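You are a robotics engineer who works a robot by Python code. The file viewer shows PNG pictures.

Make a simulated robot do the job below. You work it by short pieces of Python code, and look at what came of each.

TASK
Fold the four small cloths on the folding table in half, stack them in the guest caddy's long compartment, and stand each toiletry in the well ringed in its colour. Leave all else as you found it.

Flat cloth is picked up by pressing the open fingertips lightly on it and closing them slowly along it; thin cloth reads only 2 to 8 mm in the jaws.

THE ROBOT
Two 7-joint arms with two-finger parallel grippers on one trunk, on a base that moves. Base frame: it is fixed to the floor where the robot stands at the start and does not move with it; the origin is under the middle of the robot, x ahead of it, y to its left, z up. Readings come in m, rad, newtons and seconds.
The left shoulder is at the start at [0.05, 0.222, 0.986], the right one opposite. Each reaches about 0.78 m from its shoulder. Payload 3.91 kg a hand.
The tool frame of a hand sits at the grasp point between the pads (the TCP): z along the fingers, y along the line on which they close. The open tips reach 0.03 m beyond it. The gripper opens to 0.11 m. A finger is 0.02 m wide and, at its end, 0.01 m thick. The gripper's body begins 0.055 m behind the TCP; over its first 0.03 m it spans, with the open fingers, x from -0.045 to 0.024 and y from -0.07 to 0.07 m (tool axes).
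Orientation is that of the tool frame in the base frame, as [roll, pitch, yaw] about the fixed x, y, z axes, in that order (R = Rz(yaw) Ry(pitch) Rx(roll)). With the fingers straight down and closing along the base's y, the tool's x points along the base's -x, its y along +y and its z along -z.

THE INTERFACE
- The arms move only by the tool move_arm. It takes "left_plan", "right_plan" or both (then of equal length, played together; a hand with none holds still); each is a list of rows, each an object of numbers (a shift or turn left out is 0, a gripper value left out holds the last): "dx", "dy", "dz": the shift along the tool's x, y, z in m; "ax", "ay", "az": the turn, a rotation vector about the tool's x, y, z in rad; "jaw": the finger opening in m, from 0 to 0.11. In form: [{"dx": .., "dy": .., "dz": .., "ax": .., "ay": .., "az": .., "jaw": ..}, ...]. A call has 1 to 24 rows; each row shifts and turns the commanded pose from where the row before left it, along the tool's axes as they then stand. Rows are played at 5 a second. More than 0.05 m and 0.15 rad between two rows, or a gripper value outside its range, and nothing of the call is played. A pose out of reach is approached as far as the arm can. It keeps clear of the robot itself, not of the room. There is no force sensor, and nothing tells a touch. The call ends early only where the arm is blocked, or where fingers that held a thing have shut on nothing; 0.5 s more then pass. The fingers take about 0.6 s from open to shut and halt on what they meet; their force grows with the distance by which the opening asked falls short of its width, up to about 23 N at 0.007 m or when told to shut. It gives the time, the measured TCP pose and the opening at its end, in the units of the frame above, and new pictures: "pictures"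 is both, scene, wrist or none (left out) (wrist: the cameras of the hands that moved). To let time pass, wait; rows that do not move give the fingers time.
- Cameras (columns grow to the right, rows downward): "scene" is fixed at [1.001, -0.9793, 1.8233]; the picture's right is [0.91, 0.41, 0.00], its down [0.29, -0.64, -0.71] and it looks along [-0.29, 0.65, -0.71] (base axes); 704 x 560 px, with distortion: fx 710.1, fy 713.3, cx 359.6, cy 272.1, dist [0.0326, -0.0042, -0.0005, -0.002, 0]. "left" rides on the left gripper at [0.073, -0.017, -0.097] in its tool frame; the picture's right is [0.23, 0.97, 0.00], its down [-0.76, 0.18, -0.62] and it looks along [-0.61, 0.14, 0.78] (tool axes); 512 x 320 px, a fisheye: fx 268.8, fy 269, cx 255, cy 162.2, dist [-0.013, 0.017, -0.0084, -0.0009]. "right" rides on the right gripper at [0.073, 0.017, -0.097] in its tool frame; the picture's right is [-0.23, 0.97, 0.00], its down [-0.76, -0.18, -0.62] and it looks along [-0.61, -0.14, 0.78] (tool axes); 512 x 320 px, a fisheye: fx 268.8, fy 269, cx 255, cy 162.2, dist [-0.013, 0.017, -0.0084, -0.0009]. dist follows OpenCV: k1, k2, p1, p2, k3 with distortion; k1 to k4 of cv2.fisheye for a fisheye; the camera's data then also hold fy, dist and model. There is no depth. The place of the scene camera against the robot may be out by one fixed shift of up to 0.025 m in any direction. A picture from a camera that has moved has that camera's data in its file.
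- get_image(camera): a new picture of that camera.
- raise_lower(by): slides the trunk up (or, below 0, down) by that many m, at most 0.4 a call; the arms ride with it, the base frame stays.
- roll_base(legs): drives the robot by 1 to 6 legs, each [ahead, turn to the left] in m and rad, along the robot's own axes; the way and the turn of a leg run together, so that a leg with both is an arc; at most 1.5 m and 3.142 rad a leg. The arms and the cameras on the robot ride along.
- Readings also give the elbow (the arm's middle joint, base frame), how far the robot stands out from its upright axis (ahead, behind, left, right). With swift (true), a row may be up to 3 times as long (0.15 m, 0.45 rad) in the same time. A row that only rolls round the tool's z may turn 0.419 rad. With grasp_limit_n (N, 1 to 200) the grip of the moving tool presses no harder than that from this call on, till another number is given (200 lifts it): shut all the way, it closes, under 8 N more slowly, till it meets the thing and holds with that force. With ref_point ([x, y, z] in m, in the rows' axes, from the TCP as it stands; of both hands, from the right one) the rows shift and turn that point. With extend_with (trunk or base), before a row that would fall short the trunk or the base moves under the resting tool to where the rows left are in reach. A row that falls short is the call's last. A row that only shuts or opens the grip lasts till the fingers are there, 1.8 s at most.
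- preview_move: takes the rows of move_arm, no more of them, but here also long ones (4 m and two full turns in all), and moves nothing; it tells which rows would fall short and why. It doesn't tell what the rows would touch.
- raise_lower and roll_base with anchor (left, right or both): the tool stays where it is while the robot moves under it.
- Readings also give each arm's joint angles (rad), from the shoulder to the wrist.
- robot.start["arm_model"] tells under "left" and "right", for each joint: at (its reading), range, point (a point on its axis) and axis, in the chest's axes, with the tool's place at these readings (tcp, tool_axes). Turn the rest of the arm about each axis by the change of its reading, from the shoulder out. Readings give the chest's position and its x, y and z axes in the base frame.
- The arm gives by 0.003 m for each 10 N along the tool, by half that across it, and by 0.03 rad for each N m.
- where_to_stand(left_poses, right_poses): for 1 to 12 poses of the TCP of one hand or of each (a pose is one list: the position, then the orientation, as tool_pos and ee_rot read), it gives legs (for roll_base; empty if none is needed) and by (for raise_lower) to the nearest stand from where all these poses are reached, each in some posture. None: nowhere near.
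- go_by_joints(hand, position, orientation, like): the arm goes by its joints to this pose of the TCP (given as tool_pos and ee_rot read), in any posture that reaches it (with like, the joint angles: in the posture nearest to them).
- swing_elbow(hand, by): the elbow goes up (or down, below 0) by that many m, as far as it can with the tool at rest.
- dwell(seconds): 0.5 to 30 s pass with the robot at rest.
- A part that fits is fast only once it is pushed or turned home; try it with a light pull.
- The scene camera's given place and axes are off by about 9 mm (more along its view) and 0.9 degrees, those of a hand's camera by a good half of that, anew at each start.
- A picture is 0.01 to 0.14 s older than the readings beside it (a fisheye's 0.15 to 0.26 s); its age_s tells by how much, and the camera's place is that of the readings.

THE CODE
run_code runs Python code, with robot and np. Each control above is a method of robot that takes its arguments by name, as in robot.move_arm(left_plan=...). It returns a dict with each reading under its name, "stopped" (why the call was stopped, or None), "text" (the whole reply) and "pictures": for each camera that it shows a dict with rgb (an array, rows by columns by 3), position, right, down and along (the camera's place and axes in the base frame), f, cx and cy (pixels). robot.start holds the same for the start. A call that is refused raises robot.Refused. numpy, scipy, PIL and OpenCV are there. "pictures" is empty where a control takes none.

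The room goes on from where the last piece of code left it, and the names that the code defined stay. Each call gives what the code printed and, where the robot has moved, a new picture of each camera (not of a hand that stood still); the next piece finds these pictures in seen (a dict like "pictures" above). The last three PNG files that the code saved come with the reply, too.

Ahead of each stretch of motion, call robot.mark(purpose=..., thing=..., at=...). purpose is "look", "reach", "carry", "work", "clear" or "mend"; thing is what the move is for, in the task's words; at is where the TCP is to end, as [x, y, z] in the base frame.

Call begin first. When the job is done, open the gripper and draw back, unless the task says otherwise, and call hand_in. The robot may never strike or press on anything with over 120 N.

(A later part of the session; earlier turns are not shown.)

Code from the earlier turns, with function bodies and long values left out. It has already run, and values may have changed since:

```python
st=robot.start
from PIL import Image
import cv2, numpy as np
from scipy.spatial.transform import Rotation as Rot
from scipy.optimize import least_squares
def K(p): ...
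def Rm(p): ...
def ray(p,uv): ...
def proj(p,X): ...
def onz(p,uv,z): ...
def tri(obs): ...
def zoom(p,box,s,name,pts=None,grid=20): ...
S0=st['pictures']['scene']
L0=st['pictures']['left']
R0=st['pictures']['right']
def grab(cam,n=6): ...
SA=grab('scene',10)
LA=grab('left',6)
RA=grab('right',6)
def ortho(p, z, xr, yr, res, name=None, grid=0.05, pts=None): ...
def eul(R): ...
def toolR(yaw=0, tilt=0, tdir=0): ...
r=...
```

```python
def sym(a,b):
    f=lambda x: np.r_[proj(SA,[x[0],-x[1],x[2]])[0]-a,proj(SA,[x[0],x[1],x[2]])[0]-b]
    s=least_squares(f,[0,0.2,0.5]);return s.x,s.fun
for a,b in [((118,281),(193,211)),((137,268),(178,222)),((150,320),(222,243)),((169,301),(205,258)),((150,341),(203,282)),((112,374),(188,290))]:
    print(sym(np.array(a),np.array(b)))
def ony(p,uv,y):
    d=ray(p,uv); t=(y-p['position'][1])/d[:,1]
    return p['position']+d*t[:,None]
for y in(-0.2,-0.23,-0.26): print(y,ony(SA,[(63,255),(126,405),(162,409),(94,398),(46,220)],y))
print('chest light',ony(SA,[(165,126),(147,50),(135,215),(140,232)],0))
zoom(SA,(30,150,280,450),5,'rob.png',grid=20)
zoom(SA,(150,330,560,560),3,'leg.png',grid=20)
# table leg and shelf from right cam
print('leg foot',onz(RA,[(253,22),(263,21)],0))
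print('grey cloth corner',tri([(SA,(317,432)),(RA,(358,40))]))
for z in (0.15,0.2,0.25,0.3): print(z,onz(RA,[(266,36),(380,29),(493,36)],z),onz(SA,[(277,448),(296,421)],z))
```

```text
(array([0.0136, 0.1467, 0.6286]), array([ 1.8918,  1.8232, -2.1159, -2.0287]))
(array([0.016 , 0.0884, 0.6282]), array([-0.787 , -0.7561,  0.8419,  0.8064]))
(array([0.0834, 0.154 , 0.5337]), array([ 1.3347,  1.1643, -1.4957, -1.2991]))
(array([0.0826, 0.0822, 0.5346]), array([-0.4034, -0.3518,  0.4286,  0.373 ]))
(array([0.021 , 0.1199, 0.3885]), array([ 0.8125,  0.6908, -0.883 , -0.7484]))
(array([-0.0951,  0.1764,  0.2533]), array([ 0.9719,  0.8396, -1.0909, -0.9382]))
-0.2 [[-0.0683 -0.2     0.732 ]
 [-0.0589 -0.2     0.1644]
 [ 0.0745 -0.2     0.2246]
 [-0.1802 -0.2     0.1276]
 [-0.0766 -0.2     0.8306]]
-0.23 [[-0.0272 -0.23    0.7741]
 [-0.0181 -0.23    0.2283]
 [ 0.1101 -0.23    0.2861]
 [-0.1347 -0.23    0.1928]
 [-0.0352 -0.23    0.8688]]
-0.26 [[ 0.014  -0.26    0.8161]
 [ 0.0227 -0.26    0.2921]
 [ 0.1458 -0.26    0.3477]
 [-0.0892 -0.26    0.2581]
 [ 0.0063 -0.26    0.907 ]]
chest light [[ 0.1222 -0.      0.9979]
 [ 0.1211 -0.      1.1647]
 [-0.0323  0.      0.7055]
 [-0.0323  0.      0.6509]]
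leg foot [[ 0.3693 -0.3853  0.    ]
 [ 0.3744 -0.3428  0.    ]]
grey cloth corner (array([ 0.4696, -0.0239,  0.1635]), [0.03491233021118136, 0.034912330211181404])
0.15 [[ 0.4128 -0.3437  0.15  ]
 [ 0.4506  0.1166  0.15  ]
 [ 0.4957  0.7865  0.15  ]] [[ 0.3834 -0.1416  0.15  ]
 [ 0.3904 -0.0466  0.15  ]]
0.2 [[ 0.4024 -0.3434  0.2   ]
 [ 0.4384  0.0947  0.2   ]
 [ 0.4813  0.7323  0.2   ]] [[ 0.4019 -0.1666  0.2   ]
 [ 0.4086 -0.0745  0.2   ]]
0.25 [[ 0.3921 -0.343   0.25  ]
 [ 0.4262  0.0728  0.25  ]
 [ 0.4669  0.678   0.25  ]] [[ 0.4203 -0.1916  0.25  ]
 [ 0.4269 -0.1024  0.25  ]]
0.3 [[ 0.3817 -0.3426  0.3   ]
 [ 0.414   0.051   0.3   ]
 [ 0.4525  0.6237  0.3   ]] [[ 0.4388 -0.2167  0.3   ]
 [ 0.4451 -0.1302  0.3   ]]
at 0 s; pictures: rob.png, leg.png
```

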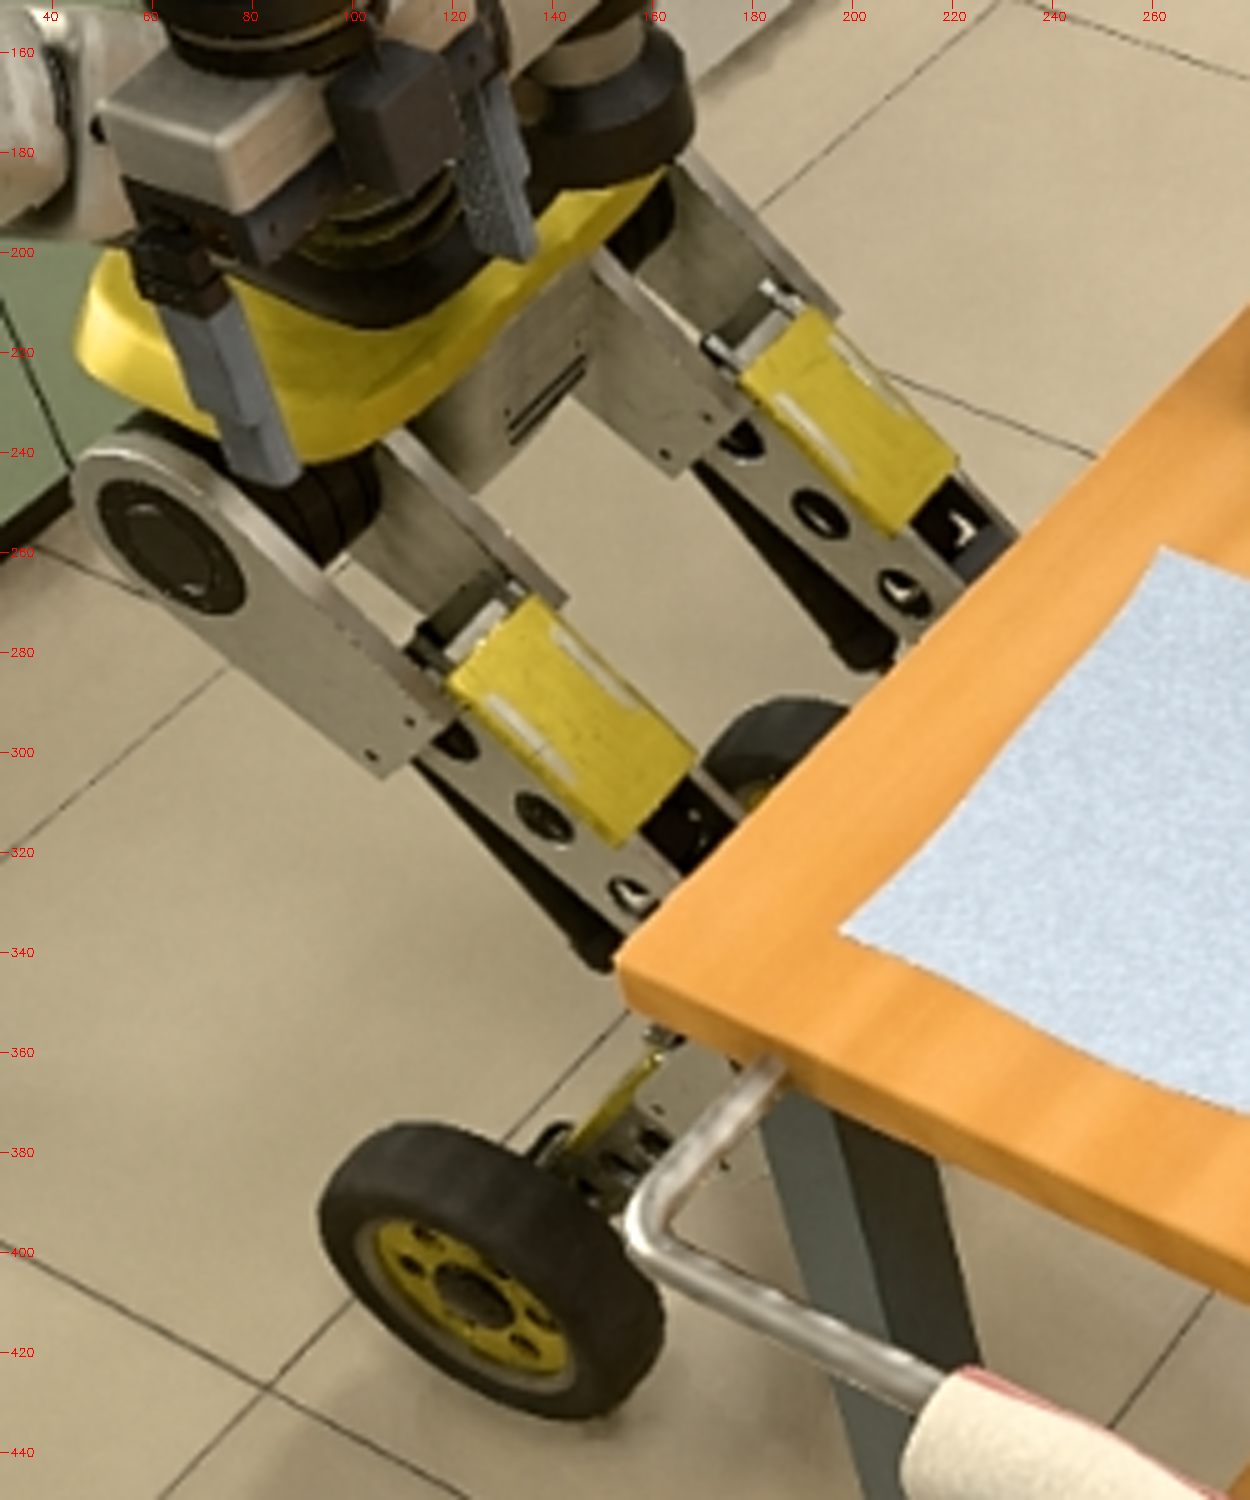

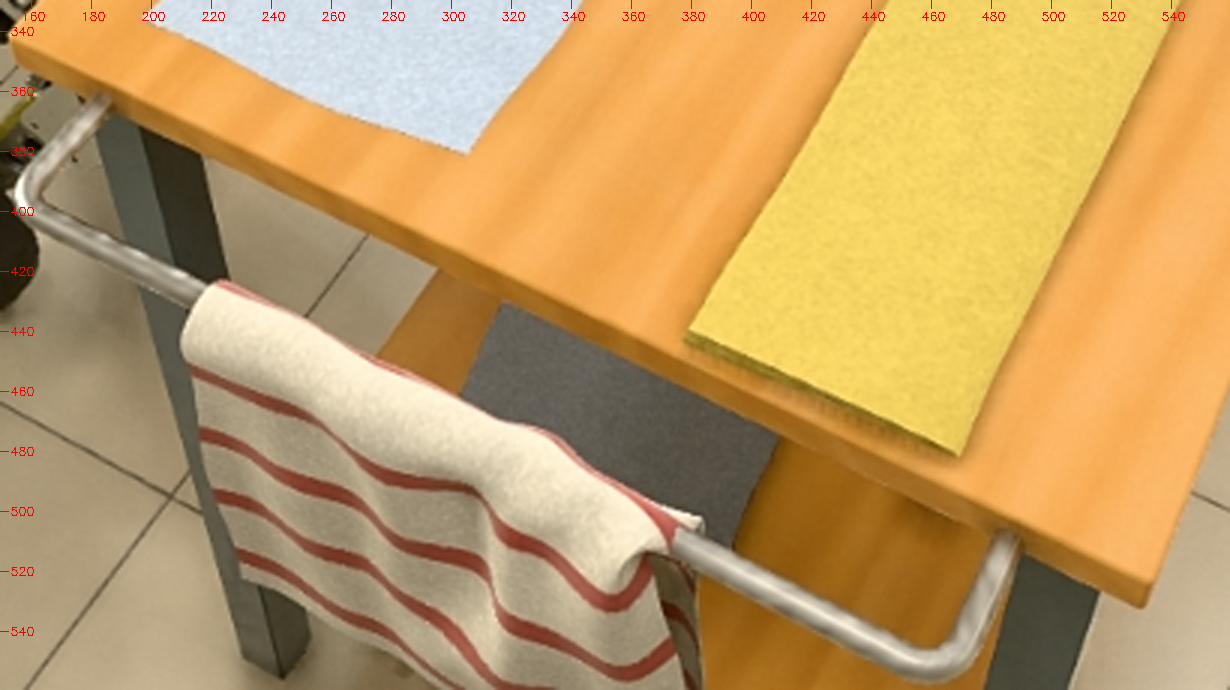

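```python
AM=st['arm_model']
def fk(hand,q):
    m=AM[hand];T=np.eye(4);pts=[]
    for i in range(7):
        a=np.array(m['axis'][i]);a=a/np.linalg.norm(a);p=np.array(m['point'][i])
        pts.append((T@np.r_[p,1])[:3])
        R=Rot.from_rotvec(a*(q[i]-m['at'][i])).as_matrix();J=np.eye(4);J[:3,:3]=R;J[:3,3]=p-R@p
        T=T@J
    return (T@np.r_[m['tcp'],1])[:3],T[:3,:3]@np.array(m['tool_axes']).T,np.array(pts)
p,R,pts=fk('left',AM['left']['at']);print(pts,np.linalg.norm(pts[3]-pts[1]),np.linalg.norm(pts[5]-pts[3]),np.linalg.norm(pts[5]-p))
q=np.array(AM['left']['at']);q[3]=0.035;pts=fk('left',q)[2];print('max',np.linalg.norm(pts[5]-pts[1]))
def standxy(r):
    if r.get('legs') is None: return None
    x,y,h=0,0,0
    for a,t in r['legs']:
        x+=a*np.cos(h);y+=a*np.sin(h);h+=t
    return round(x,3),round(y,3),round(np.degrees(h)),r['by']
e=list(eul(toolR()))
for yc in (-0.2,0.0,0.23,0.55):
  for x in (0.62,0.66,0.70,0.74,0.78,0.82,0.86):
    r=robot.where_to_stand(left_poses=[[x,yc+0.2,0.95]+e],right_poses=[[x,yc-0.2,0.95]+e]);print(yc,x,standxy(r))
for x in (0.84,0.87,0.9,0.93,0.96):
  for y in (0.1,0.35,0.6):
    r=robot.where_to_stand(left_poses=[[x,y,0.95]+e]);print('one',x,y,standxy(r))
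```

```text
[[0.05   0.1578 0.    ]
 [0.05   0.2222 0.    ]
 [0.0785 0.2836 0.0582]
 [0.1631 0.4181 0.1945]
 [0.2515 0.4155 0.2274]
 [0.4383 0.3764 0.2713]
 [0.4383 0.3764 0.2163]] 0.29832644871013364 0.2887423938392144 0.19000005263157166
max 0.5863138894433543
-0.2 0.62 (np.float64(0.075), np.float64(-0.15), 0, 0.1)
-0.2 0.66 (np.float64(0.075), np.float64(-0.15), 0, 0.1)
-0.2 0.7 None
-0.2 0.74 None
-0.2 0.78 None
-0.2 0.82 None
-0.2 0.86 None
0.0 0.62 (np.float64(0.075), np.float64(0.0), 0, 0.1)
0.0 0.66 (np.float64(0.075), np.float64(0.0), 0, 0.1)
0.0 0.7 None
0.0 0.74 None
0.0 0.78 None
0.0 0.82 None
0.0 0.86 None
0.23 0.62 (np.float64(0.075), np.float64(0.225), 0, 0.1)
0.23 0.66 (np.float64(0.075), np.float64(0.225), 0, 0.1)
0.23 0.7 None
0.23 0.74 None
0.23 0.78 None
0.23 0.82 None
0.23 0.86 None
0.55 0.62 (np.float64(0.15), np.float64(0.6), 0, 0.0)
0.55 0.66 (np.float64(0.15), np.float64(0.6), 0, 0.1)
0.55 0.7 (np.float64(0.15), np.float64(0.6), 0, 0.1)
0.55 0.74 (np.float64(0.15), np.float64(0.6), 0, 0.1)
0.55 0.78 None
0.55 0.82 None
0.55 0.86 None
one 0.84 0.1 (np.float64(0.075), np.float64(0.0), -60, 0.1)
one 0.84 0.35 (np.float64(0.075), np.float64(0.225), -60, 0.1)
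one 0.84 0.6 (np.float64(0.15), np.float64(0.6), -60, 0.1)
one 0.87 0.1 None
one 0.87 0.35 (np.float64(0.15), np.float64(0.6), -90, 0.1)
one 0.87 0.6 (np.float64(0.15), np.float64(0.6), -60, 0.1)
one 0.9 0.1 None
one 0.9 0.35 None
one 0.9 0.6 (np.float64(0.15), np.float64(0.6), -60, 0.1)
one 0.93 0.1 None
one 0.93 0.35 None
one 0.93 0.6 None
one 0.96 0.1 None
one 0.96 0.35 None
one 0.96 0.6 None
at 0 s; pictures: scene
```

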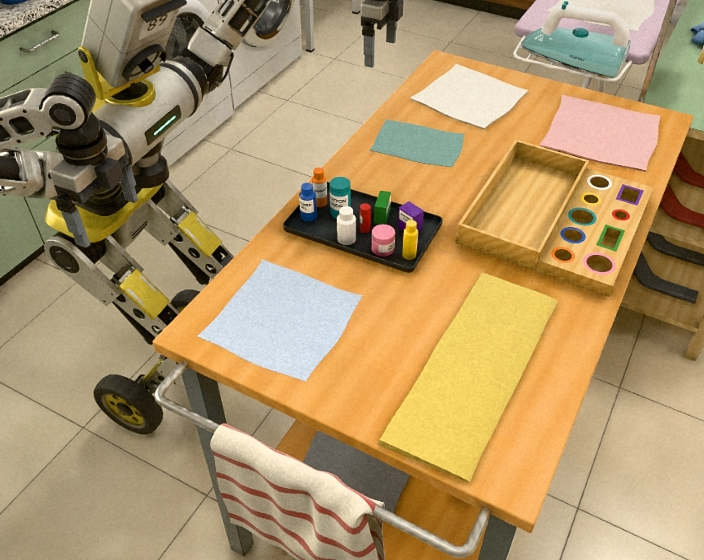

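```python
import time
ortho(LA,0.857,(0.42,0.76),(0.24,0.78),0.0004,'o.png');
ortho(SA,0.857,(0.37,0.67),(-0.40,-0.10),0.0003,'o2.png');
print(onz(SA,[(0,290),(43,258),(170,168),(300,55)],0))
def T(hand,pos,rot): 
    return np.array(pos,float),Rot.from_euler('xyz',rot).as_matrix()
for hand,P in (('left',LA),('right',RA)):
    p,R=T(hand,st[hand+'_tool_pos'],st[hand+'_ee_rot'])
    print(R.T@(P['position']-p),'\n',R.T@Rm(P))
    pts=[[x,y,z] for y in(-0.055,0.055,-0.065,0.065) for x in(-0.01,0.01) for z in (0.03,)]
    uv=proj(P,p+np.array(pts)@R.T);print(uv)
    if hand=='left': zoom(P,(90,70,420,230),5,'l.png',pts=uv)
```

```text
[[-0.8641  0.0923  0.    ]
 [-0.841   0.2803  0.    ]
 [-0.7371  0.9298  0.    ]
 [-0.6848  2.0195  0.    ]]
[ 0.0724 -0.0171 -0.0969] 
 [[ 0.2268 -0.7618 -0.6068]
 [ 0.9739  0.1768  0.142 ]
 [-0.0009 -0.6232  0.7821]]
[[156.5808 121.5519]
 [157.954   89.655 ]
 [338.7261 156.4256]
 [351.934  129.6404]
 [140.4236 118.8224]
 [140.6921  87.0915]
 [352.4891 159.3681]
 [366.1517 133.3942]]
[ 0.073   0.0163 -0.0976] 
 [[-0.2275 -0.7611 -0.6075]
 [ 0.9738 -0.1773 -0.1425]
 [ 0.0008 -0.624   0.7815]]
[[173.1976 155.947 ]
 [160.1192 129.2554]
 [354.4845 121.1905]
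 [353.1784  89.5174]
 [159.4244 158.8954]
 [145.8803 133.005 ]
 [370.509  118.4795]
 [370.2897  86.9749]]
at 0 s; pictures: o.png, o2.png, l.png
```

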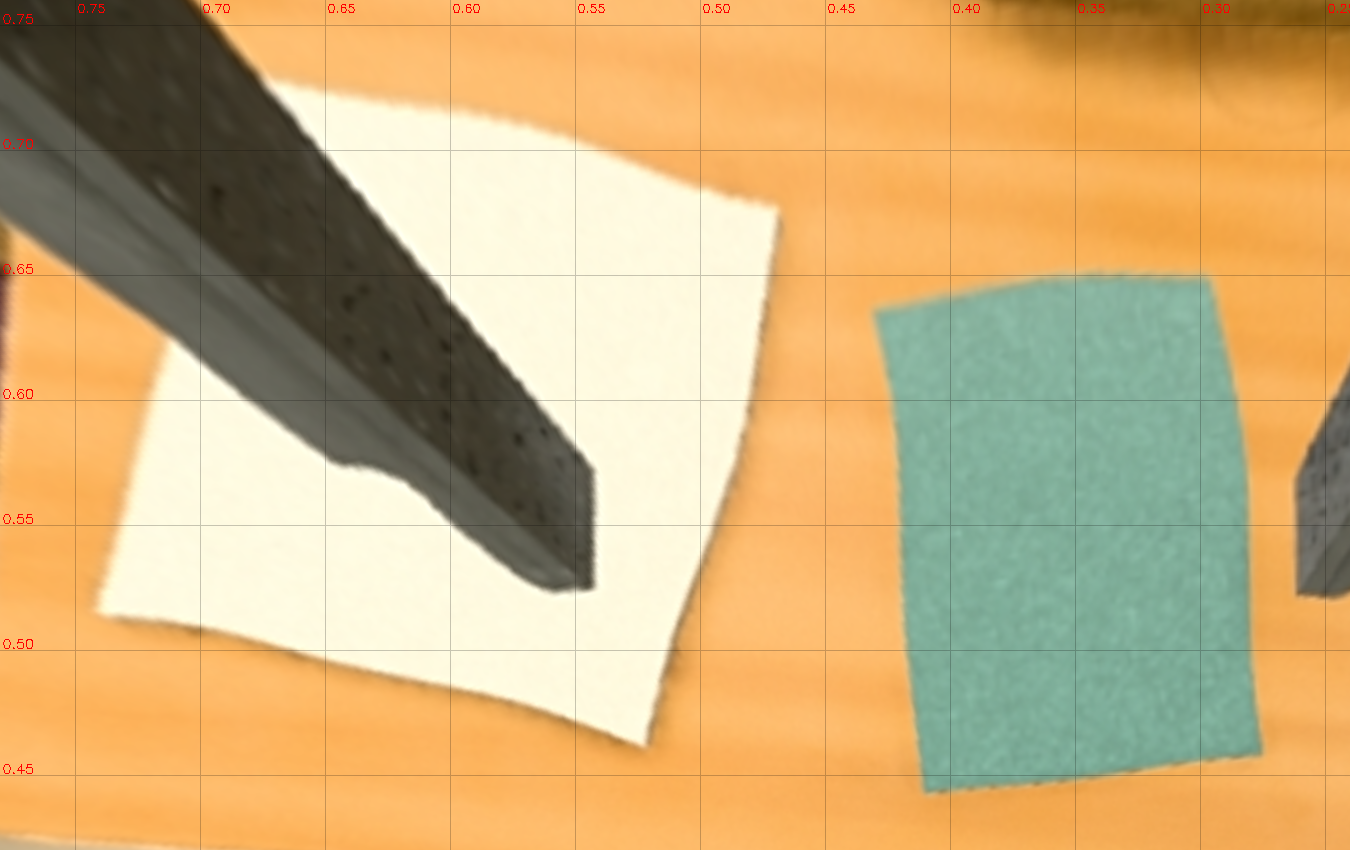

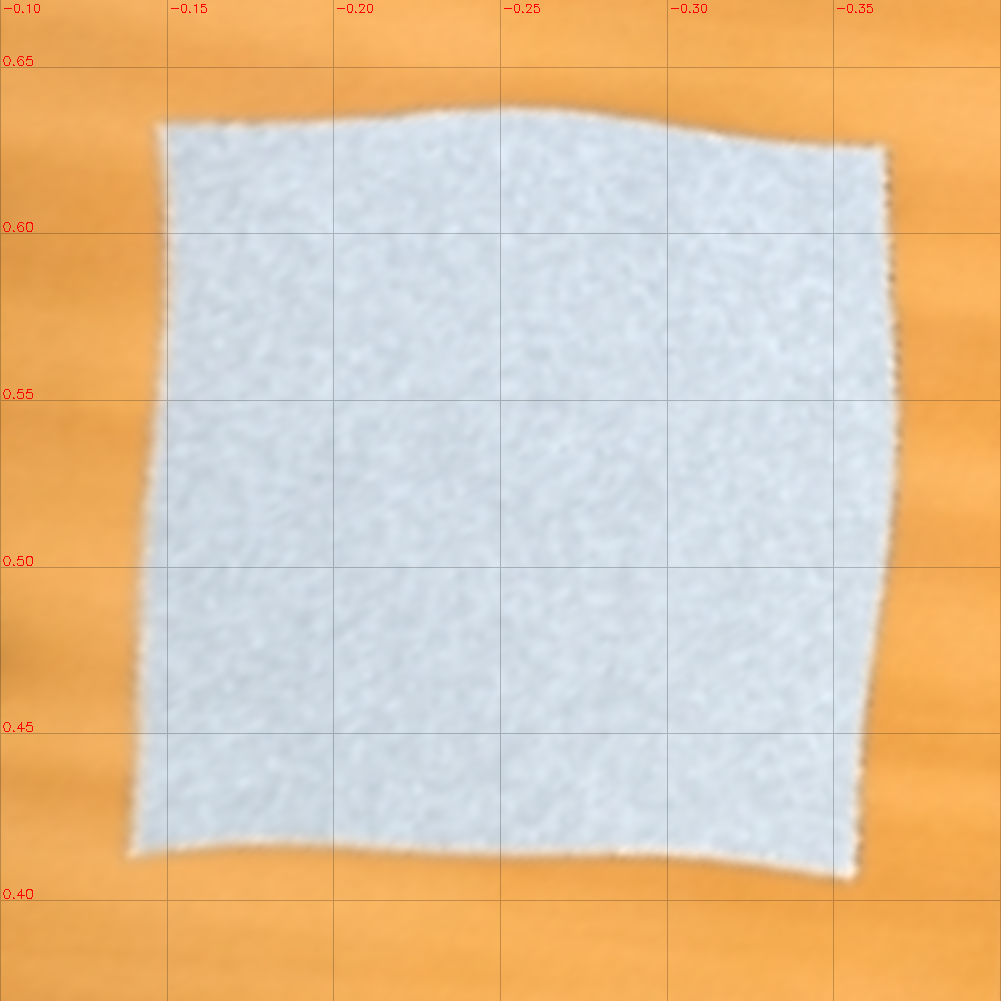

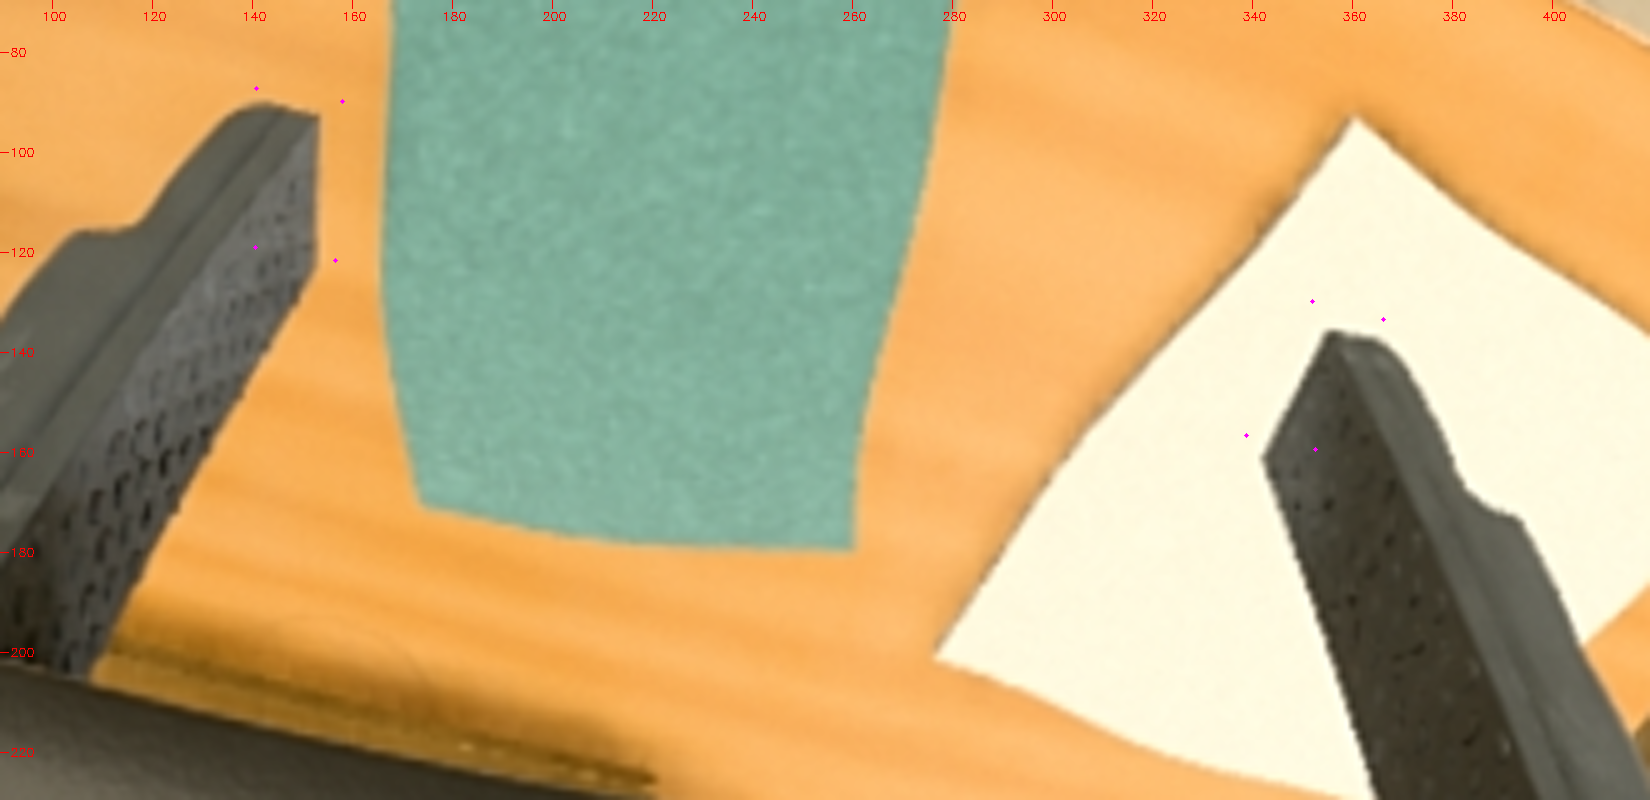

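```python
STATE=dict(st); CMD={h:T(h,st[h+'_tool_pos'],st[h+'_ee_rot']) for h in('left','right')}
for h in CMD: CMD[h]=(CMD[h][0],toolR())
VIEWS={'S0':SA,'L0':LA,'R0':RA}
def pose(h): return T(h,STATE[h+'_tool_pos'],STATE[h+'_ee_rot'])
def upd(r,sync=False,show=True):
    for k,v in r.items():
        if k!='pictures': STATE[k]=v
    if sync:
        for h in CMD: CMD[h]=pose(h)
    if show: info()
    return r
def info(hs=('left','right')):
    print('t',STATE['time'],'stopped',STATE['stopped'],'base',STATE['robot x, y, heading'],'chest',STATE['chest position'])
    for h in hs:
        p,R=pose(h);print(' ',h,p,'err mm',((p-CMD[h][0])*1000).round(1),'rot',Rot.from_matrix(R@CMD[h][1].T).as_rotvec().round(3),'gap',STATE[h+'_finger_gap'],'q',STATE[h+'_joint angles'],'elb',STATE[h+'_elbow'])
def snap(name,cam,n=4):
    p=grab(cam,n)
    if cam!='scene': p['tool']=pose(cam);p['gap']=STATE[cam+'_finger_gap']
    p['cam']=cam;VIEWS[name]=p;return p
LA['tool']=pose('left');RA['tool']=pose('right');LA['cam']='left';RA['cam']='right';SA['cam']='scene'
robot.mark(purpose='reach',thing='teal cloth',at=[0.63,0.362,0.887])
r=upd(robot.raise_lower(by=0.1),sync=True);print(r['text'])
snap('S1','scene');snap('L1','left');snap('R1','right');
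```

```text
t 1.8 stopped None base [0.0007, -0.0016, -0.0] chest [0.0001, -0.0, 1.0862]
  left [0.4382 0.3765 1.166 ] err mm [0. 0. 0.] rot [0. 0. 0.] gap 0.1098 q [-0.456, 2.382, 0.646, 1.257, 2.25, -1.794, 0.208] elb [0.163, 0.419, 1.28]
  right [ 0.2709 -0.3518  1.185 ] err mm [0. 0. 0.] rot [0. 0. 0.] gap 0.1098 q [0.248, 2.217, 0.346, 1.843, -0.749, 1.895, -2.693] elb [0.023, -0.456, 1.27]
time: 1.8
left_tool_pos: [0.4382, 0.3765, 1.166]
left_ee_rot: [3.142, -0.002, -3.141]
left_finger_gap: 0.1098
left_joint angles: [-0.456, 2.382, 0.646, 1.257, 2.25, -1.794, 0.208]
left_elbow: [0.163, 0.419, 1.28]
right_tool_pos: [0.2709, -0.3518, 1.185]
right_ee_rot: [-3.142, 0.0, 3.142]
right_finger_gap: 0.1098
right_joint angles: [0.248, 2.217, 0.346, 1.843, -0.749, 1.895, -2.693]
right_elbow: [0.023, -0.456, 1.27]
trunk travel left (down, up): [-0.328, 0.155]
robot x, y, heading: [0.0007, -0.0016, -0.0]
stands out: [0.48, 0.29, 0.49, 0.53]
chest position: [0.0001, -0.0, 1.0862]
chest axes: [[1.0, 0.0, -0.0001], [0.0, 1.0, 0.0], [0.0001, 0.0, 1.0]]
at 2 s; pictures: scene, right, left
```

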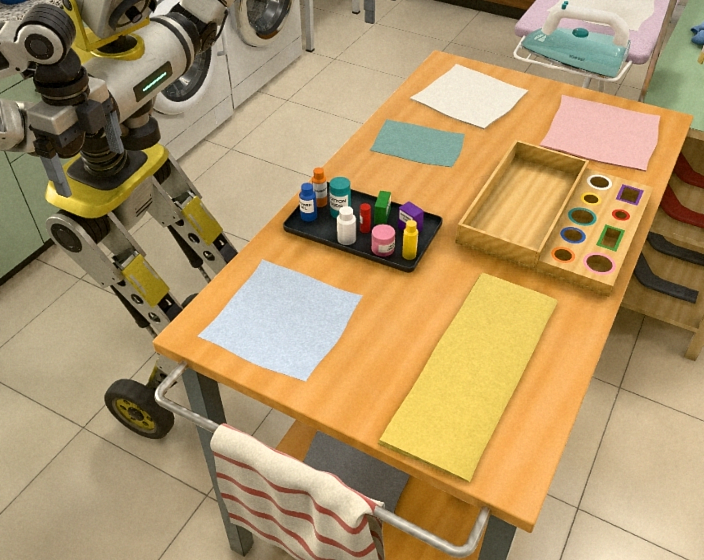

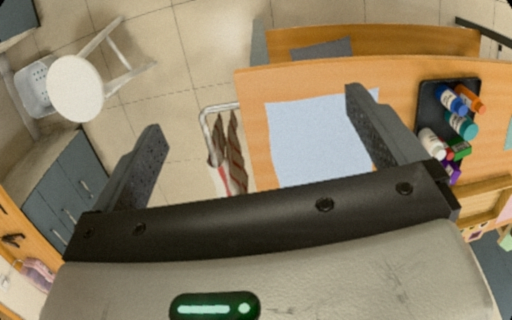

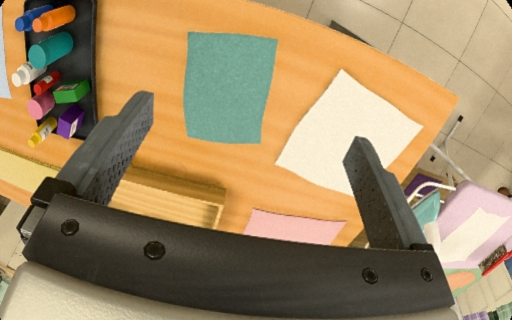

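```python
r=upd(robot.roll_base(legs=[[0.115,-0.35]]),sync=True);print(r['text'])
snap('S2','scene');snap('L2','left');snap('R2','right');
```

```text
t 3.5 stopped None base [0.1112, -0.0158, -0.348] chest [0.1127, -0.0192, 1.0862]
  left [0.6521 0.1878 1.1673] err mm [0. 0. 0.] rot [0. 0. 0.] gap 0.1098 q [-0.456, 2.384, 0.646, 1.251, 2.25, -1.798, 0.206] elb [0.407, 0.32, 1.281]
  right [ 0.2491 -0.4419  1.1857] err mm [0. 0. 0.] rot [0. 0. 0.] gap 0.1098 q [0.246, 2.218, 0.347, 1.84, -0.749, 1.897, -2.695] elb [-0.019, -0.456, 1.27]
time: 3.5
left_tool_pos: [0.6521, 0.1878, 1.1673]
left_ee_rot: [3.14, 0.0, 2.798]
left_finger_gap: 0.1098
left_joint angles: [-0.456, 2.384, 0.646, 1.251, 2.25, -1.798, 0.206]
left_elbow: [0.407, 0.32, 1.281]
right_tool_pos: [0.2491, -0.4419, 1.1857]
right_ee_rot: [-3.142, -0.002, 2.798]
right_finger_gap: 0.1098
right_joint angles: [0.246, 2.218, 0.347, 1.84, -0.749, 1.897, -2.695]
right_elbow: [-0.019, -0.456, 1.27]
trunk travel left (down, up): [-0.328, 0.154]
robot x, y, heading: [0.1112, -0.0158, -0.348]
stands out: [0.48, 0.29, 0.49, 0.53]
chest position: [0.1127, -0.0192, 1.0862]
chest axes: [[0.9416, -0.3368, -0.0003], [0.3368, 0.9416, 0.0001], [0.0003, -0.0002, 1.0]]
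at 4 s; pictures: scene, right, left
```

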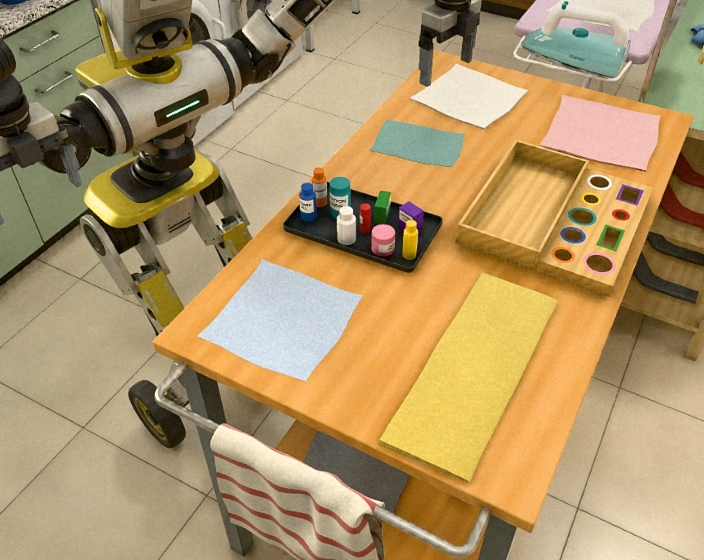

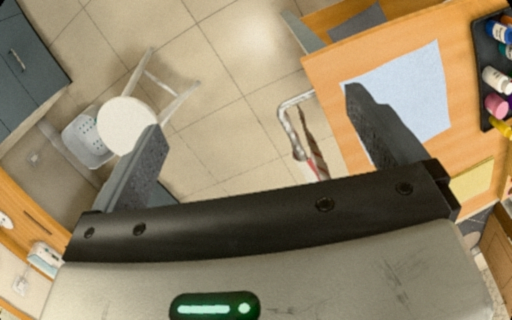

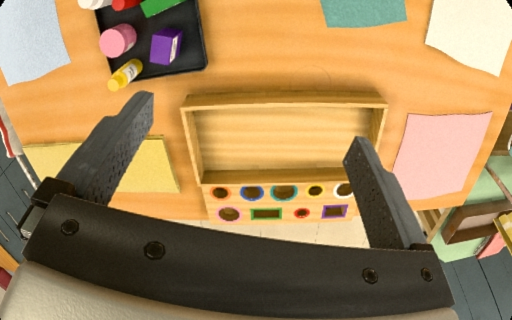

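```python
def corner(p,uv,rad=9,s=6):
    uv=np.array(uv,float)
    for it in range(2):
        W=rad+3;n=2*W*s+1
        g=np.linspace(-W,W,n,dtype=np.float32);X,Y=np.meshgrid(g,g)
        if uv[0]<3 or uv[1]<3 or uv[0]>p['rgb'].shape[1]-4 or uv[1]>p['rgb'].shape[0]-4: return None
        pa=cv2.remap(p['rgb'].astype(np.float32),X+np.float32(uv[0]),Y+np.float32(uv[1]),cv2.INTER_LINEAR,borderMode=cv2.BORDER_REPLICATE)
        f=pa[...,2]-pa[...,0]*0.5   # blue against orange
        lo,hi=np.percentile(f,25),np.percentile(f,92)
        m=(f>(lo+hi)/2).astype(np.uint8)
        cs,_=cv2.findContours(m,cv2.RETR_EXTERNAL,cv2.CHAIN_APPROX_NONE)
        if not cs: return None
        c=max(cs,key=cv2.contourArea)[:,0,:]/s-W
        ys,xs=np.nonzero(m);cen=np.array([xs.mean(),ys.mean()])/s-W;d=cen/np.linalg.norm(cen)
        tip=c[np.argmin(c@d)];r=np.linalg.norm(c-tip,axis=1);sel=(r>1.8)&(r<rad)&(np.abs(c).max(1)<W-.5)
        side=(c-tip)@np.array([-d[1],d[0]])>0
        A=[];b=[]
        for k in(side,~side):
            q=c[sel&k]
            if len(q)<5: return None
            mu=q.mean(0);nn=np.linalg.svd(q-mu)[2][1];A.append(nn);b.append(nn@mu)
        uv=uv+np.linalg.solve(np.array(A),np.array(b))
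    return uv
LM={'t1':(.459,.277),'t2':(.444,.411),'t3':(.637,.431),'t4':(.651,.296),'w1':(.462,.523),'w2':(.515,.742),'w3':(.727,.69),'w4':(.677,.47),
    'b1':(.408,-.356),'b2':(.413,-.141),'b3':(.632,-.149),'b4':(.626,-.366),'p1':(.815,.458),'p2':(.815,.705),'p3':(1.055,.705),'p4':(1.056,.458)}
LM={k:np.r_[v,0.857] for k,v in LM.items()}
vis={'S0':'t1 t2 t3 t4 w1 w2 w3 w4 b1 b2 b3 b4 p2 p3 p4','L0':'t1 t2 t3 t4 w1 w2 w4','L1':'t1 t2 t3 t4 w1 w2 w4 p1 p2','L2':'t3 t4 w4 w3 p1 p2 p3 b3','R0':'b1','R1':'b1 b2 b4','R2':'b1 b2 b3'}
OBS=[];tiles=[]
for v,ks in vis.items():
    for k in ks.split():
        g=proj(VIEWS[v],LM[k])[0];c=corner(VIEWS[v],g)
        if c is None: print('none',v,k,g);continue
        OBS.append((v,k,c))
def sheet(obs,name,pred=None):
    tiles=[]
    for i,(v,k,c) in enumerate(obs):
        g=np.linspace(-12,12,145,dtype=np.float32);X,Y=np.meshgrid(g,g)
        t=cv2.remap(VIEWS[v]['rgb'],X+np.float32(c[0]),Y+np.float32(c[1]),cv2.INTER_CUBIC).copy()
        cv2.circle(t,(72,72),2,(255,0,0),-1);cv2.putText(t,v+' '+k,(2,12),0,0.45,(0,0,0),1);tiles.append(t)
    while len(tiles)%10: tiles.append(np.zeros_like(tiles[0]))
    Image.fromarray(np.vstack([np.hstack(tiles[i:i+10]) for i in range(0,len(tiles),10)])).save(name)
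sheet(OBS,'sheet.png')
zoom(RA,(130,70,400,170),6,'r.png',grid=10);zoom(LA,(120,70,390,170),6,'l.png',grid=10)
```

```text
at 4 s; pictures: sheet.png, r.png, l.png
```

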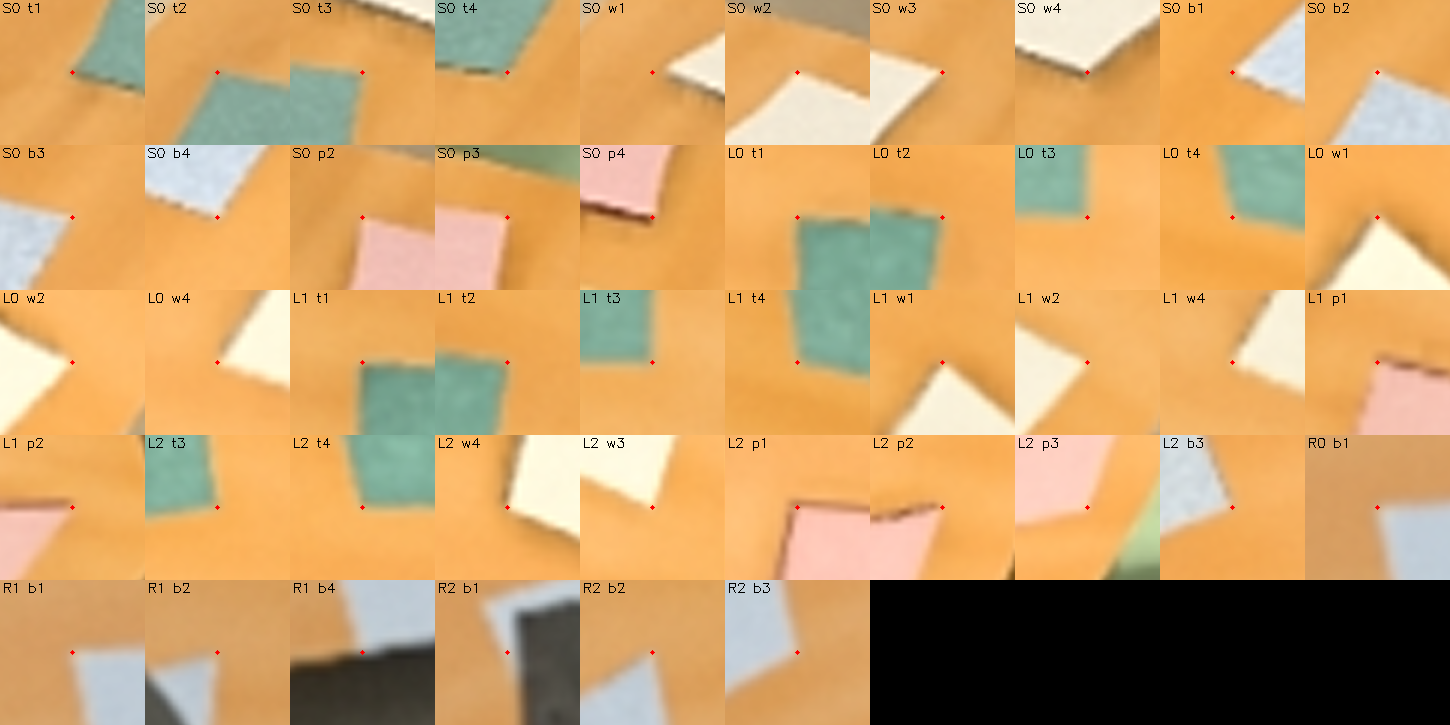

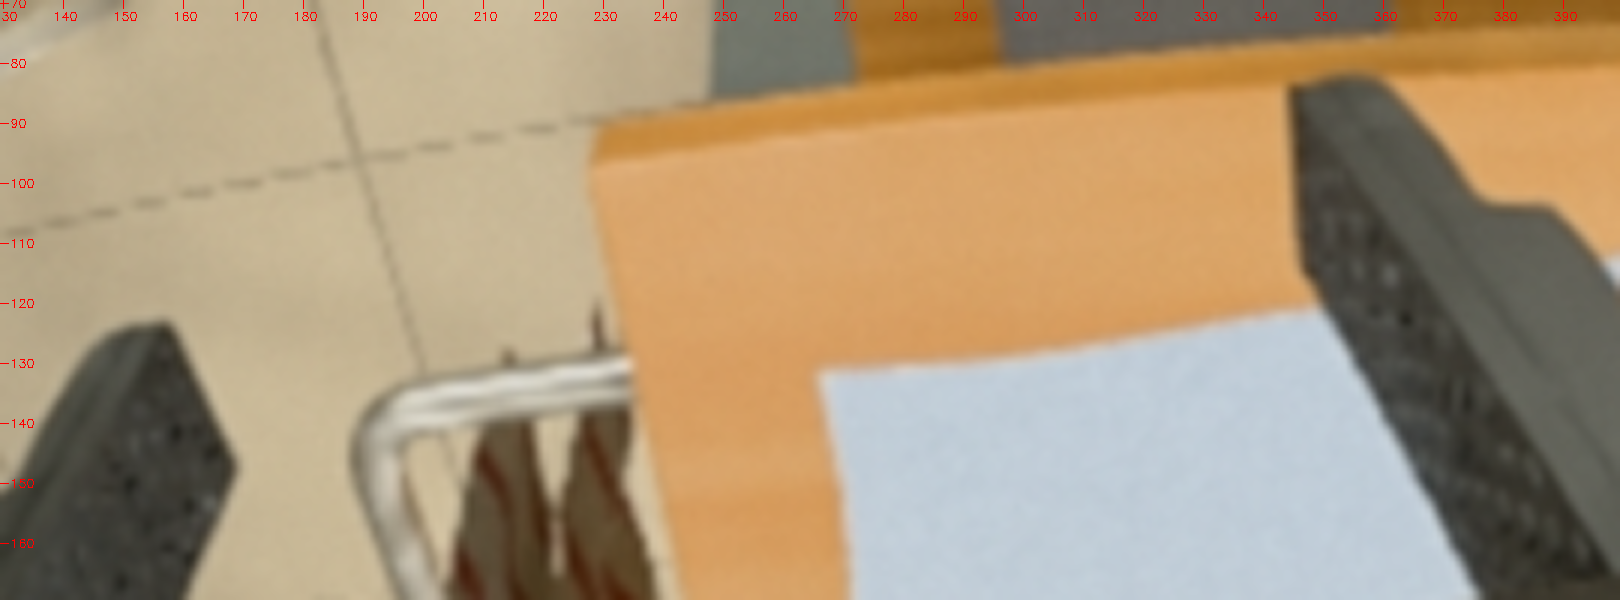

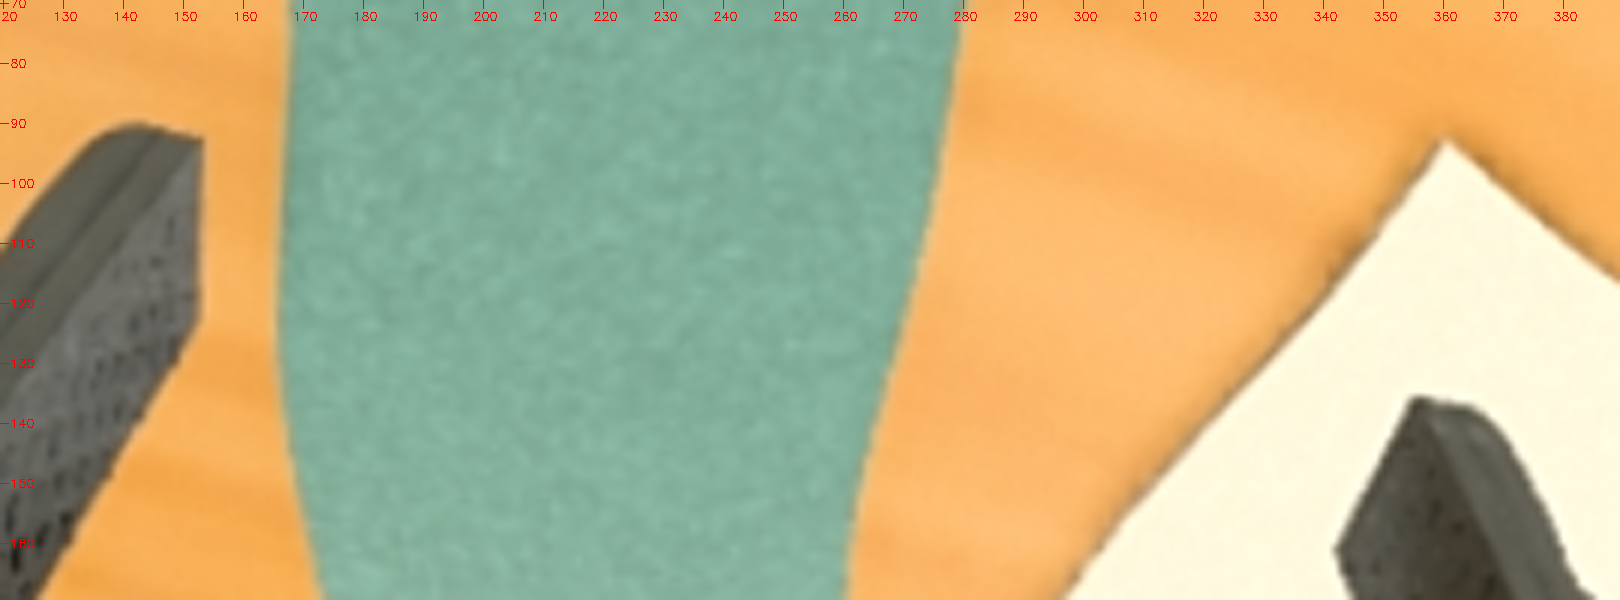

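```python
OBS=[o for o in OBS if (o[0],o[1]) not in [('R1','b4'),('R2','b1'),('S0','w1')]]
NOM={}
for h in('left','right'):
    vs=[v for v in VIEWS.values() if v['cam']==h]
    NOM[h]=(np.mean([v['tool'][1].T@(v['position']-v['tool'][0]) for v in vs],0),Rot.from_matrix([v['tool'][1].T@Rm(v) for v in vs]).mean().as_matrix())
    print(h,[v['tool'][1].T@(v['position']-v['tool'][0]) for v in vs])
TIPS={'left':[((1,-1),(153.3,92.5)),((-1,-1),(153,122)),((1,1),(355,135.3)),((-1,1),(342,161))],
      'right':[((1,-1),(157.5,122.8)),((-1,-1),(169.2,147.3)),((1,1),(344,83.7)),((-1,1),(346.3,114.5))]}
CAL={c:np.zeros(6) for c in('scene','left','right')}
def fix(p,cal=None,cam=None,extra=None):
    d=(cal or CAL)[cam or p['cam']]
    if extra is not None: d=d+extra
    R=Rm(p);q=dict(p);q['position']=np.array(p['position'])+R@d[:3];R=R@Rot.from_rotvec(d[3:]).as_matrix()
    q['right'],q['down'],q['along']=R[:,0],R[:,1],R[:,2];return q
def toolcam(h,cal=None):
    q=dict(VIEWS['L0' if h=='left' else 'R0']);q['position']=NOM[h][0];R=NOM[h][1];q['right'],q['down'],q['along']=R[:,0],R[:,1],R[:,2]
    return fix(q,cal)
ZT=0.857;ZOFF={}   # landmarks tied to the table's plane
for k in LM: ZOFF[k]=(0.003,0.0015) if k[0]=='p' else (0.001,0.0008)
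ZPRIOR=None
def BA(verbose=True):
    global ZT
    ks=sorted({o[1] for o in OBS});vs=sorted({o[0] for o in OBS if VIEWS[o[0]]['cam']!='scene'})
    def unpack(x):
        cal={c:x[6*i:6*i+6] for i,c in enumerate(('scene','left','right'))}
        L={k:x[21+3*i:24+3*i] for i,k in enumerate(ks)};o=21+3*len(ks)
        E={v:x[o+6*i:o+6*i+6] for i,v in enumerate(vs)}
        return cal,x[18],x[19],x[20],L,E
    byv={}
    for o in OBS: byv.setdefault(o[0],[]).append(o)
    def f(x,det=False):
        cal,zt,w,tz,L,E=unpack(x);r=[];D=[]
        for v,os_ in byv.items():
            e=proj(fix(VIEWS[v],cal,extra=E.get(v)),[L[o[1]] for o in os_])-np.array([o[2] for o in os_])
            r.append((e/np.array([o[3] if len(o)>3 else 0.5 for o in os_])[:,None]).ravel());D+=[(v,o[1],ee.round(1)) for o,ee in zip(os_,e)]
        for h in TIPS:
            e=proj(toolcam(h,cal),[[s[0]*w,s[1]*0.0549,tz] for s,_ in TIPS[h]])-np.array([u for _,u in TIPS[h]]);r.append(e.ravel()/0.7);D.append((h,'tips',e.round(1).ravel()))
            r.append(cal[h]/np.r_[[0.0035]*3,[0.006]*3])
        r.append(cal['scene']/np.r_[[0.014]*3,[0.011]*3]);r.append([(w-0.01)/0.001,(tz-0.03)/0.001])
        r.append([(L[k][2]-zt-ZOFF[k][0])/ZOFF[k][1] for k in ks if k in ZOFF])
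        if ZPRIOR: r.append([(zt-ZPRIOR[0])/ZPRIOR[1]])
        for v in vs: r.append(E[v]/np.r_[[0.0007]*3,[0.0015]*3])
        return D if det else np.concatenate(r)
    x0=np.r_[CAL['scene'],CAL['left'],CAL['right'],ZT,0.01,0.03,np.concatenate([LM[k] for k in ks]),np.zeros(6*len(vs))]
    s=least_squares(f,x0,loss='soft_l1',f_scale=2,x_scale=0.001)
    cal,zt,w,tz,L,E=unpack(s.x);CAL.update(cal);LM.update(L);ZT=zt
    sd=np.sqrt(np.diag(np.linalg.pinv(s.jac.T@s.jac)))
    if verbose:
        for c in CAL: print(c,CAL[c])
        print('zt',zt,'+-',sd[18],'w',w,'tz',tz,'rms',np.sqrt(np.mean(s.fun**2)),'sd left',sd[6:12])
        print([d for d in f(s.x,True) if np.abs(d[2]).max()>1.0 or d[1]=='tips'])
    return s
BA();
for k in LM: print(k,LM[k])
```

```text
left [array([ 0.0724, -0.0171, -0.0969]), array([ 0.0725, -0.0172, -0.0967]), array([ 0.0723, -0.0169, -0.097 ])]
right [array([ 0.073 ,  0.0163, -0.0976]), array([ 0.0728,  0.0162, -0.0979]), array([ 0.0727,  0.0163, -0.0976])]
scene [ 0.0044  0.0091  0.0011 -0.0015 -0.0035 -0.0044]
left [ 0.0024 -0.0026  0.0059  0.0003 -0.0129 -0.011 ]
right [ 0.0033  0.0045 -0.0037 -0.0004  0.0021 -0.0042]
zt 0.8478198748984929 +- 0.0017401087364677934 w 0.009351514669414973 tz 0.029952286918116376 rms 0.45195676339552115 sd left [0.0006 0.0008 0.0009 0.0033 0.0037 0.0022]
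[('left', 'tips', array([ 0.5, -0.4, -0.2,  0.9,  0. , -0.2, -0.2, -0.2])), ('right', 'tips', array([-0.1,  0.1, -0. ,  0.3,  0.4,  0.5, -0.2, -1. ]))]
t1 [0.4612 0.2721 0.8491]
t2 [0.4453 0.4083 0.8485]
t3 [0.6397 0.4293 0.8484]
t4 [0.6557 0.2922 0.8485]
w1 [0.4632 0.5192 0.8488]
w2 [0.5139 0.7336 0.8489]
w3 [0.7282 0.6816 0.8489]
w4 [0.6774 0.4661 0.8499]
b1 [ 0.4106 -0.3649  0.8489]
b2 [ 0.4167 -0.1473  0.8487]
b3 [ 0.6367 -0.1536  0.8487]
b4 [ 0.6301 -0.3721  0.8488]
p1 [0.8143 0.4541 0.851 ]
p2 [0.8108 0.6934 0.8507]
p3 [1.0523 0.6952 0.8503]
p4 [1.0561 0.4544 0.8508]
at 4 s; pictures: none, as the robot has not moved
```

```python
from scipy.spatial.transform import Slerp
def slerp(Ra,Rb,t): return Ra@Rot.from_rotvec(Rot.from_matrix(Ra.T@Rb).as_rotvec()*t).as_matrix()
JAW={'left':0.11,'right':0.11}
def rows_of(h,seq,start=None):
    p,R=start or CMD[h];out=[]
    for q,Q,j in seq:
        d=R.T@(np.array(q)-p);a=Rot.from_matrix(R.T@Q).as_rotvec()
        row=dict(dx=d[0],dy=d[1],dz=d[2],ax=a[0],ay=a[1],az=a[2])
        if j is not None: row['jaw']=float(np.clip(j,0,0.11))
        out.append({k:float(v) for k,v in row.items()});p,R=np.array(q,float),Q
    return out
def curve(h,vias,R1=None,jaw=None,n=None,step=0.04,rstep=0.135,blend=0.06,start=None,rot=(0,1),jw=(0,1),jaw0=None):
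    """rounded polyline through vias; turns to R1 over the share rot of the way, jaw over the share jw"""
    p0,R0_=start or CMD[h];P=[np.array(p0,float)]+[np.array(v,float) for v in vias]
    pts=[P[0]]
    for i in range(1,len(P)-1):
        a,b=P[i-1]-P[i],P[i+1]-P[i];la,lb=np.linalg.norm(a),np.linalg.norm(b)
        A=P[i]+a/la*min(blend,la*(0.5 if i>1 else 0.6));B=P[i]+b/lb*min(blend,lb*(0.5 if i<len(P)-2 else 0.6))
        pts+=[(1-t)**2*A+2*t*(1-t)*P[i]+t*t*B for t in np.linspace(0,1,12)]
    pts=np.array(pts+[P[-1]]);s=np.r_[0,np.cumsum(np.linalg.norm(np.diff(pts,axis=0),axis=1)+1e-9)]
    R1=R0_ if R1 is None else R1;ang=np.linalg.norm(Rot.from_matrix(R0_.T@R1).as_rotvec())
    ease=lambda t:0.75*t+0.25*(3*t*t-2*t**3)
    if n is None: n=max(1,int(np.ceil(1.125*s[-1]/step)),int(np.ceil(ang/rstep/(rot[1]-rot[0]))))
    out=[];j0=JAW[h] if jaw0 is None else jaw0
    for i in range(1,n+1):
        t=i/n;q=np.array([np.interp(ease(t)*s[-1],s,pts[:,k]) for k in range(3)])
        j=None if jaw is None else j0+(jaw-j0)*np.clip((t-jw[0])/(jw[1]-jw[0]),0,1)
        out.append((q,slerp(R0_,R1,np.clip((t-rot[0])/(rot[1]-rot[0]),0,1)),j))
    return out
def preview(left=None,right=None):
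    kw={}
    for h,s in(('left',left),('right',right)):
        if s is not None:
            idx=np.unique(np.linspace(0,len(s)-1,min(24,len(s))).round().astype(int));kw[h+'_plan']=rows_of(h,[s[i] for i in idx])
    r=robot.preview_move(**kw);print('preview:',r['text']);return r
def play(left=None,right=None,show=True,**kw):
    S={h:s for h,s in(('left',left),('right',right)) if s is not None};n=len(next(iter(S.values())))
    assert all(len(s)==n for s in S.values())
    for i in range(0,n,24):
        r=robot.move_arm(**{h+'_plan':rows_of(h,s[i:i+24]) for h,s in S.items()},**kw)
        upd(r,show=False)
        for h,s in S.items():
            part=s[i:i+24];CMD[h]=(np.array(part[-1][0],float),part[-1][1])
            js=[x[2] for x in part if x[2] is not None]
            if js: JAW[h]=js[-1]
        if r['stopped']:
            print('STOPPED',r['text']);info(tuple(S))
            for h in S: CMD[h]=pose(h)
            raise RuntimeError(r['stopped'])
    if show: info(tuple(S))
    return r
def V(x,y,z): return np.array([x,y,z],float)
Z=V(0,0,1)
far=(LM['t3']+LM['t4'])/2;near=(LM['t1']+LM['t2'])/2
ax=far-near;ax[2]=0;print(np.linalg.norm(ax));ax/=np.linalg.norm(ax);hd=np.arctan2(ax[1],ax[0]);print(np.degrees(hd))
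Rt=toolR(hd-np.pi/2)
g=far+ax*(0.005-0.006-0.0225);g[2]=ZT+0.03
print(g)
seq=curve('left',[g+Z*0.16,g+Z*0.05],Rt,jaw=0.045,rot=(0,0.9))
preview(seq)
robot.mark(purpose='reach',thing='teal cloth',at=g.tolist())
r=play(seq);print(r['text'])
p=snap('L3','left');ortho(fix(p),ZT+0.001,(0.42,0.76),(0.2,0.6),0.0004,'o.png',pts=[LM[k] for k in('t1','t2','t3','t4','w4')]+[g]);
```

```text
0.195521843400993
6.045305417103119
[0.6243 0.3583 0.8778]
preview: every row is in reach
t 5.9 stopped None base [0.1116, -0.0159, -0.348] chest [0.1129, -0.0192, 1.0862]
  left [0.6244 0.3582 0.928 ] err mm [ 0.1 -0.1  0.2] rot [-0.004  0.001 -0.002] gap 0.0448 q [-0.248, 1.546, 0.375, 1.62, 1.557, -1.698, -1.082] elb [0.352, 0.447, 1.082]
time: 5.9
left_tool_pos: [0.6244, 0.3582, 0.928]
left_ee_rot: [-3.14, 0.004, 1.674]
left_finger_gap: 0.0448
left_joint angles: [-0.248, 1.546, 0.375, 1.62, 1.557, -1.698, -1.082]
left_elbow: [0.352, 0.447, 1.082]
right_tool_pos: [0.2491, -0.4419, 1.1859]
right_ee_rot: [-3.142, -0.002, 2.798]
right_finger_gap: 0.1098
right_joint angles: [0.246, 2.218, 0.347, 1.84, -0.749, 1.897, -2.695]
right_elbow: [-0.019, -0.456, 1.27]
left joints allow a turn about the tool's z of: [1.92, -4.014]
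trunk travel left (down, up): [-0.328, 0.154]
robot x, y, heading: [0.1116, -0.0159, -0.348]
stands out: [0.42, 0.29, 0.61, 0.53]
chest position: [0.1129, -0.0192, 1.0862]
chest axes: [[0.9414, -0.3372, 0.0], [0.3372, 0.9414, 0.0], [0.0, 0.0, 1.0]]
at 6 s; pictures: scene, left, o.png
```

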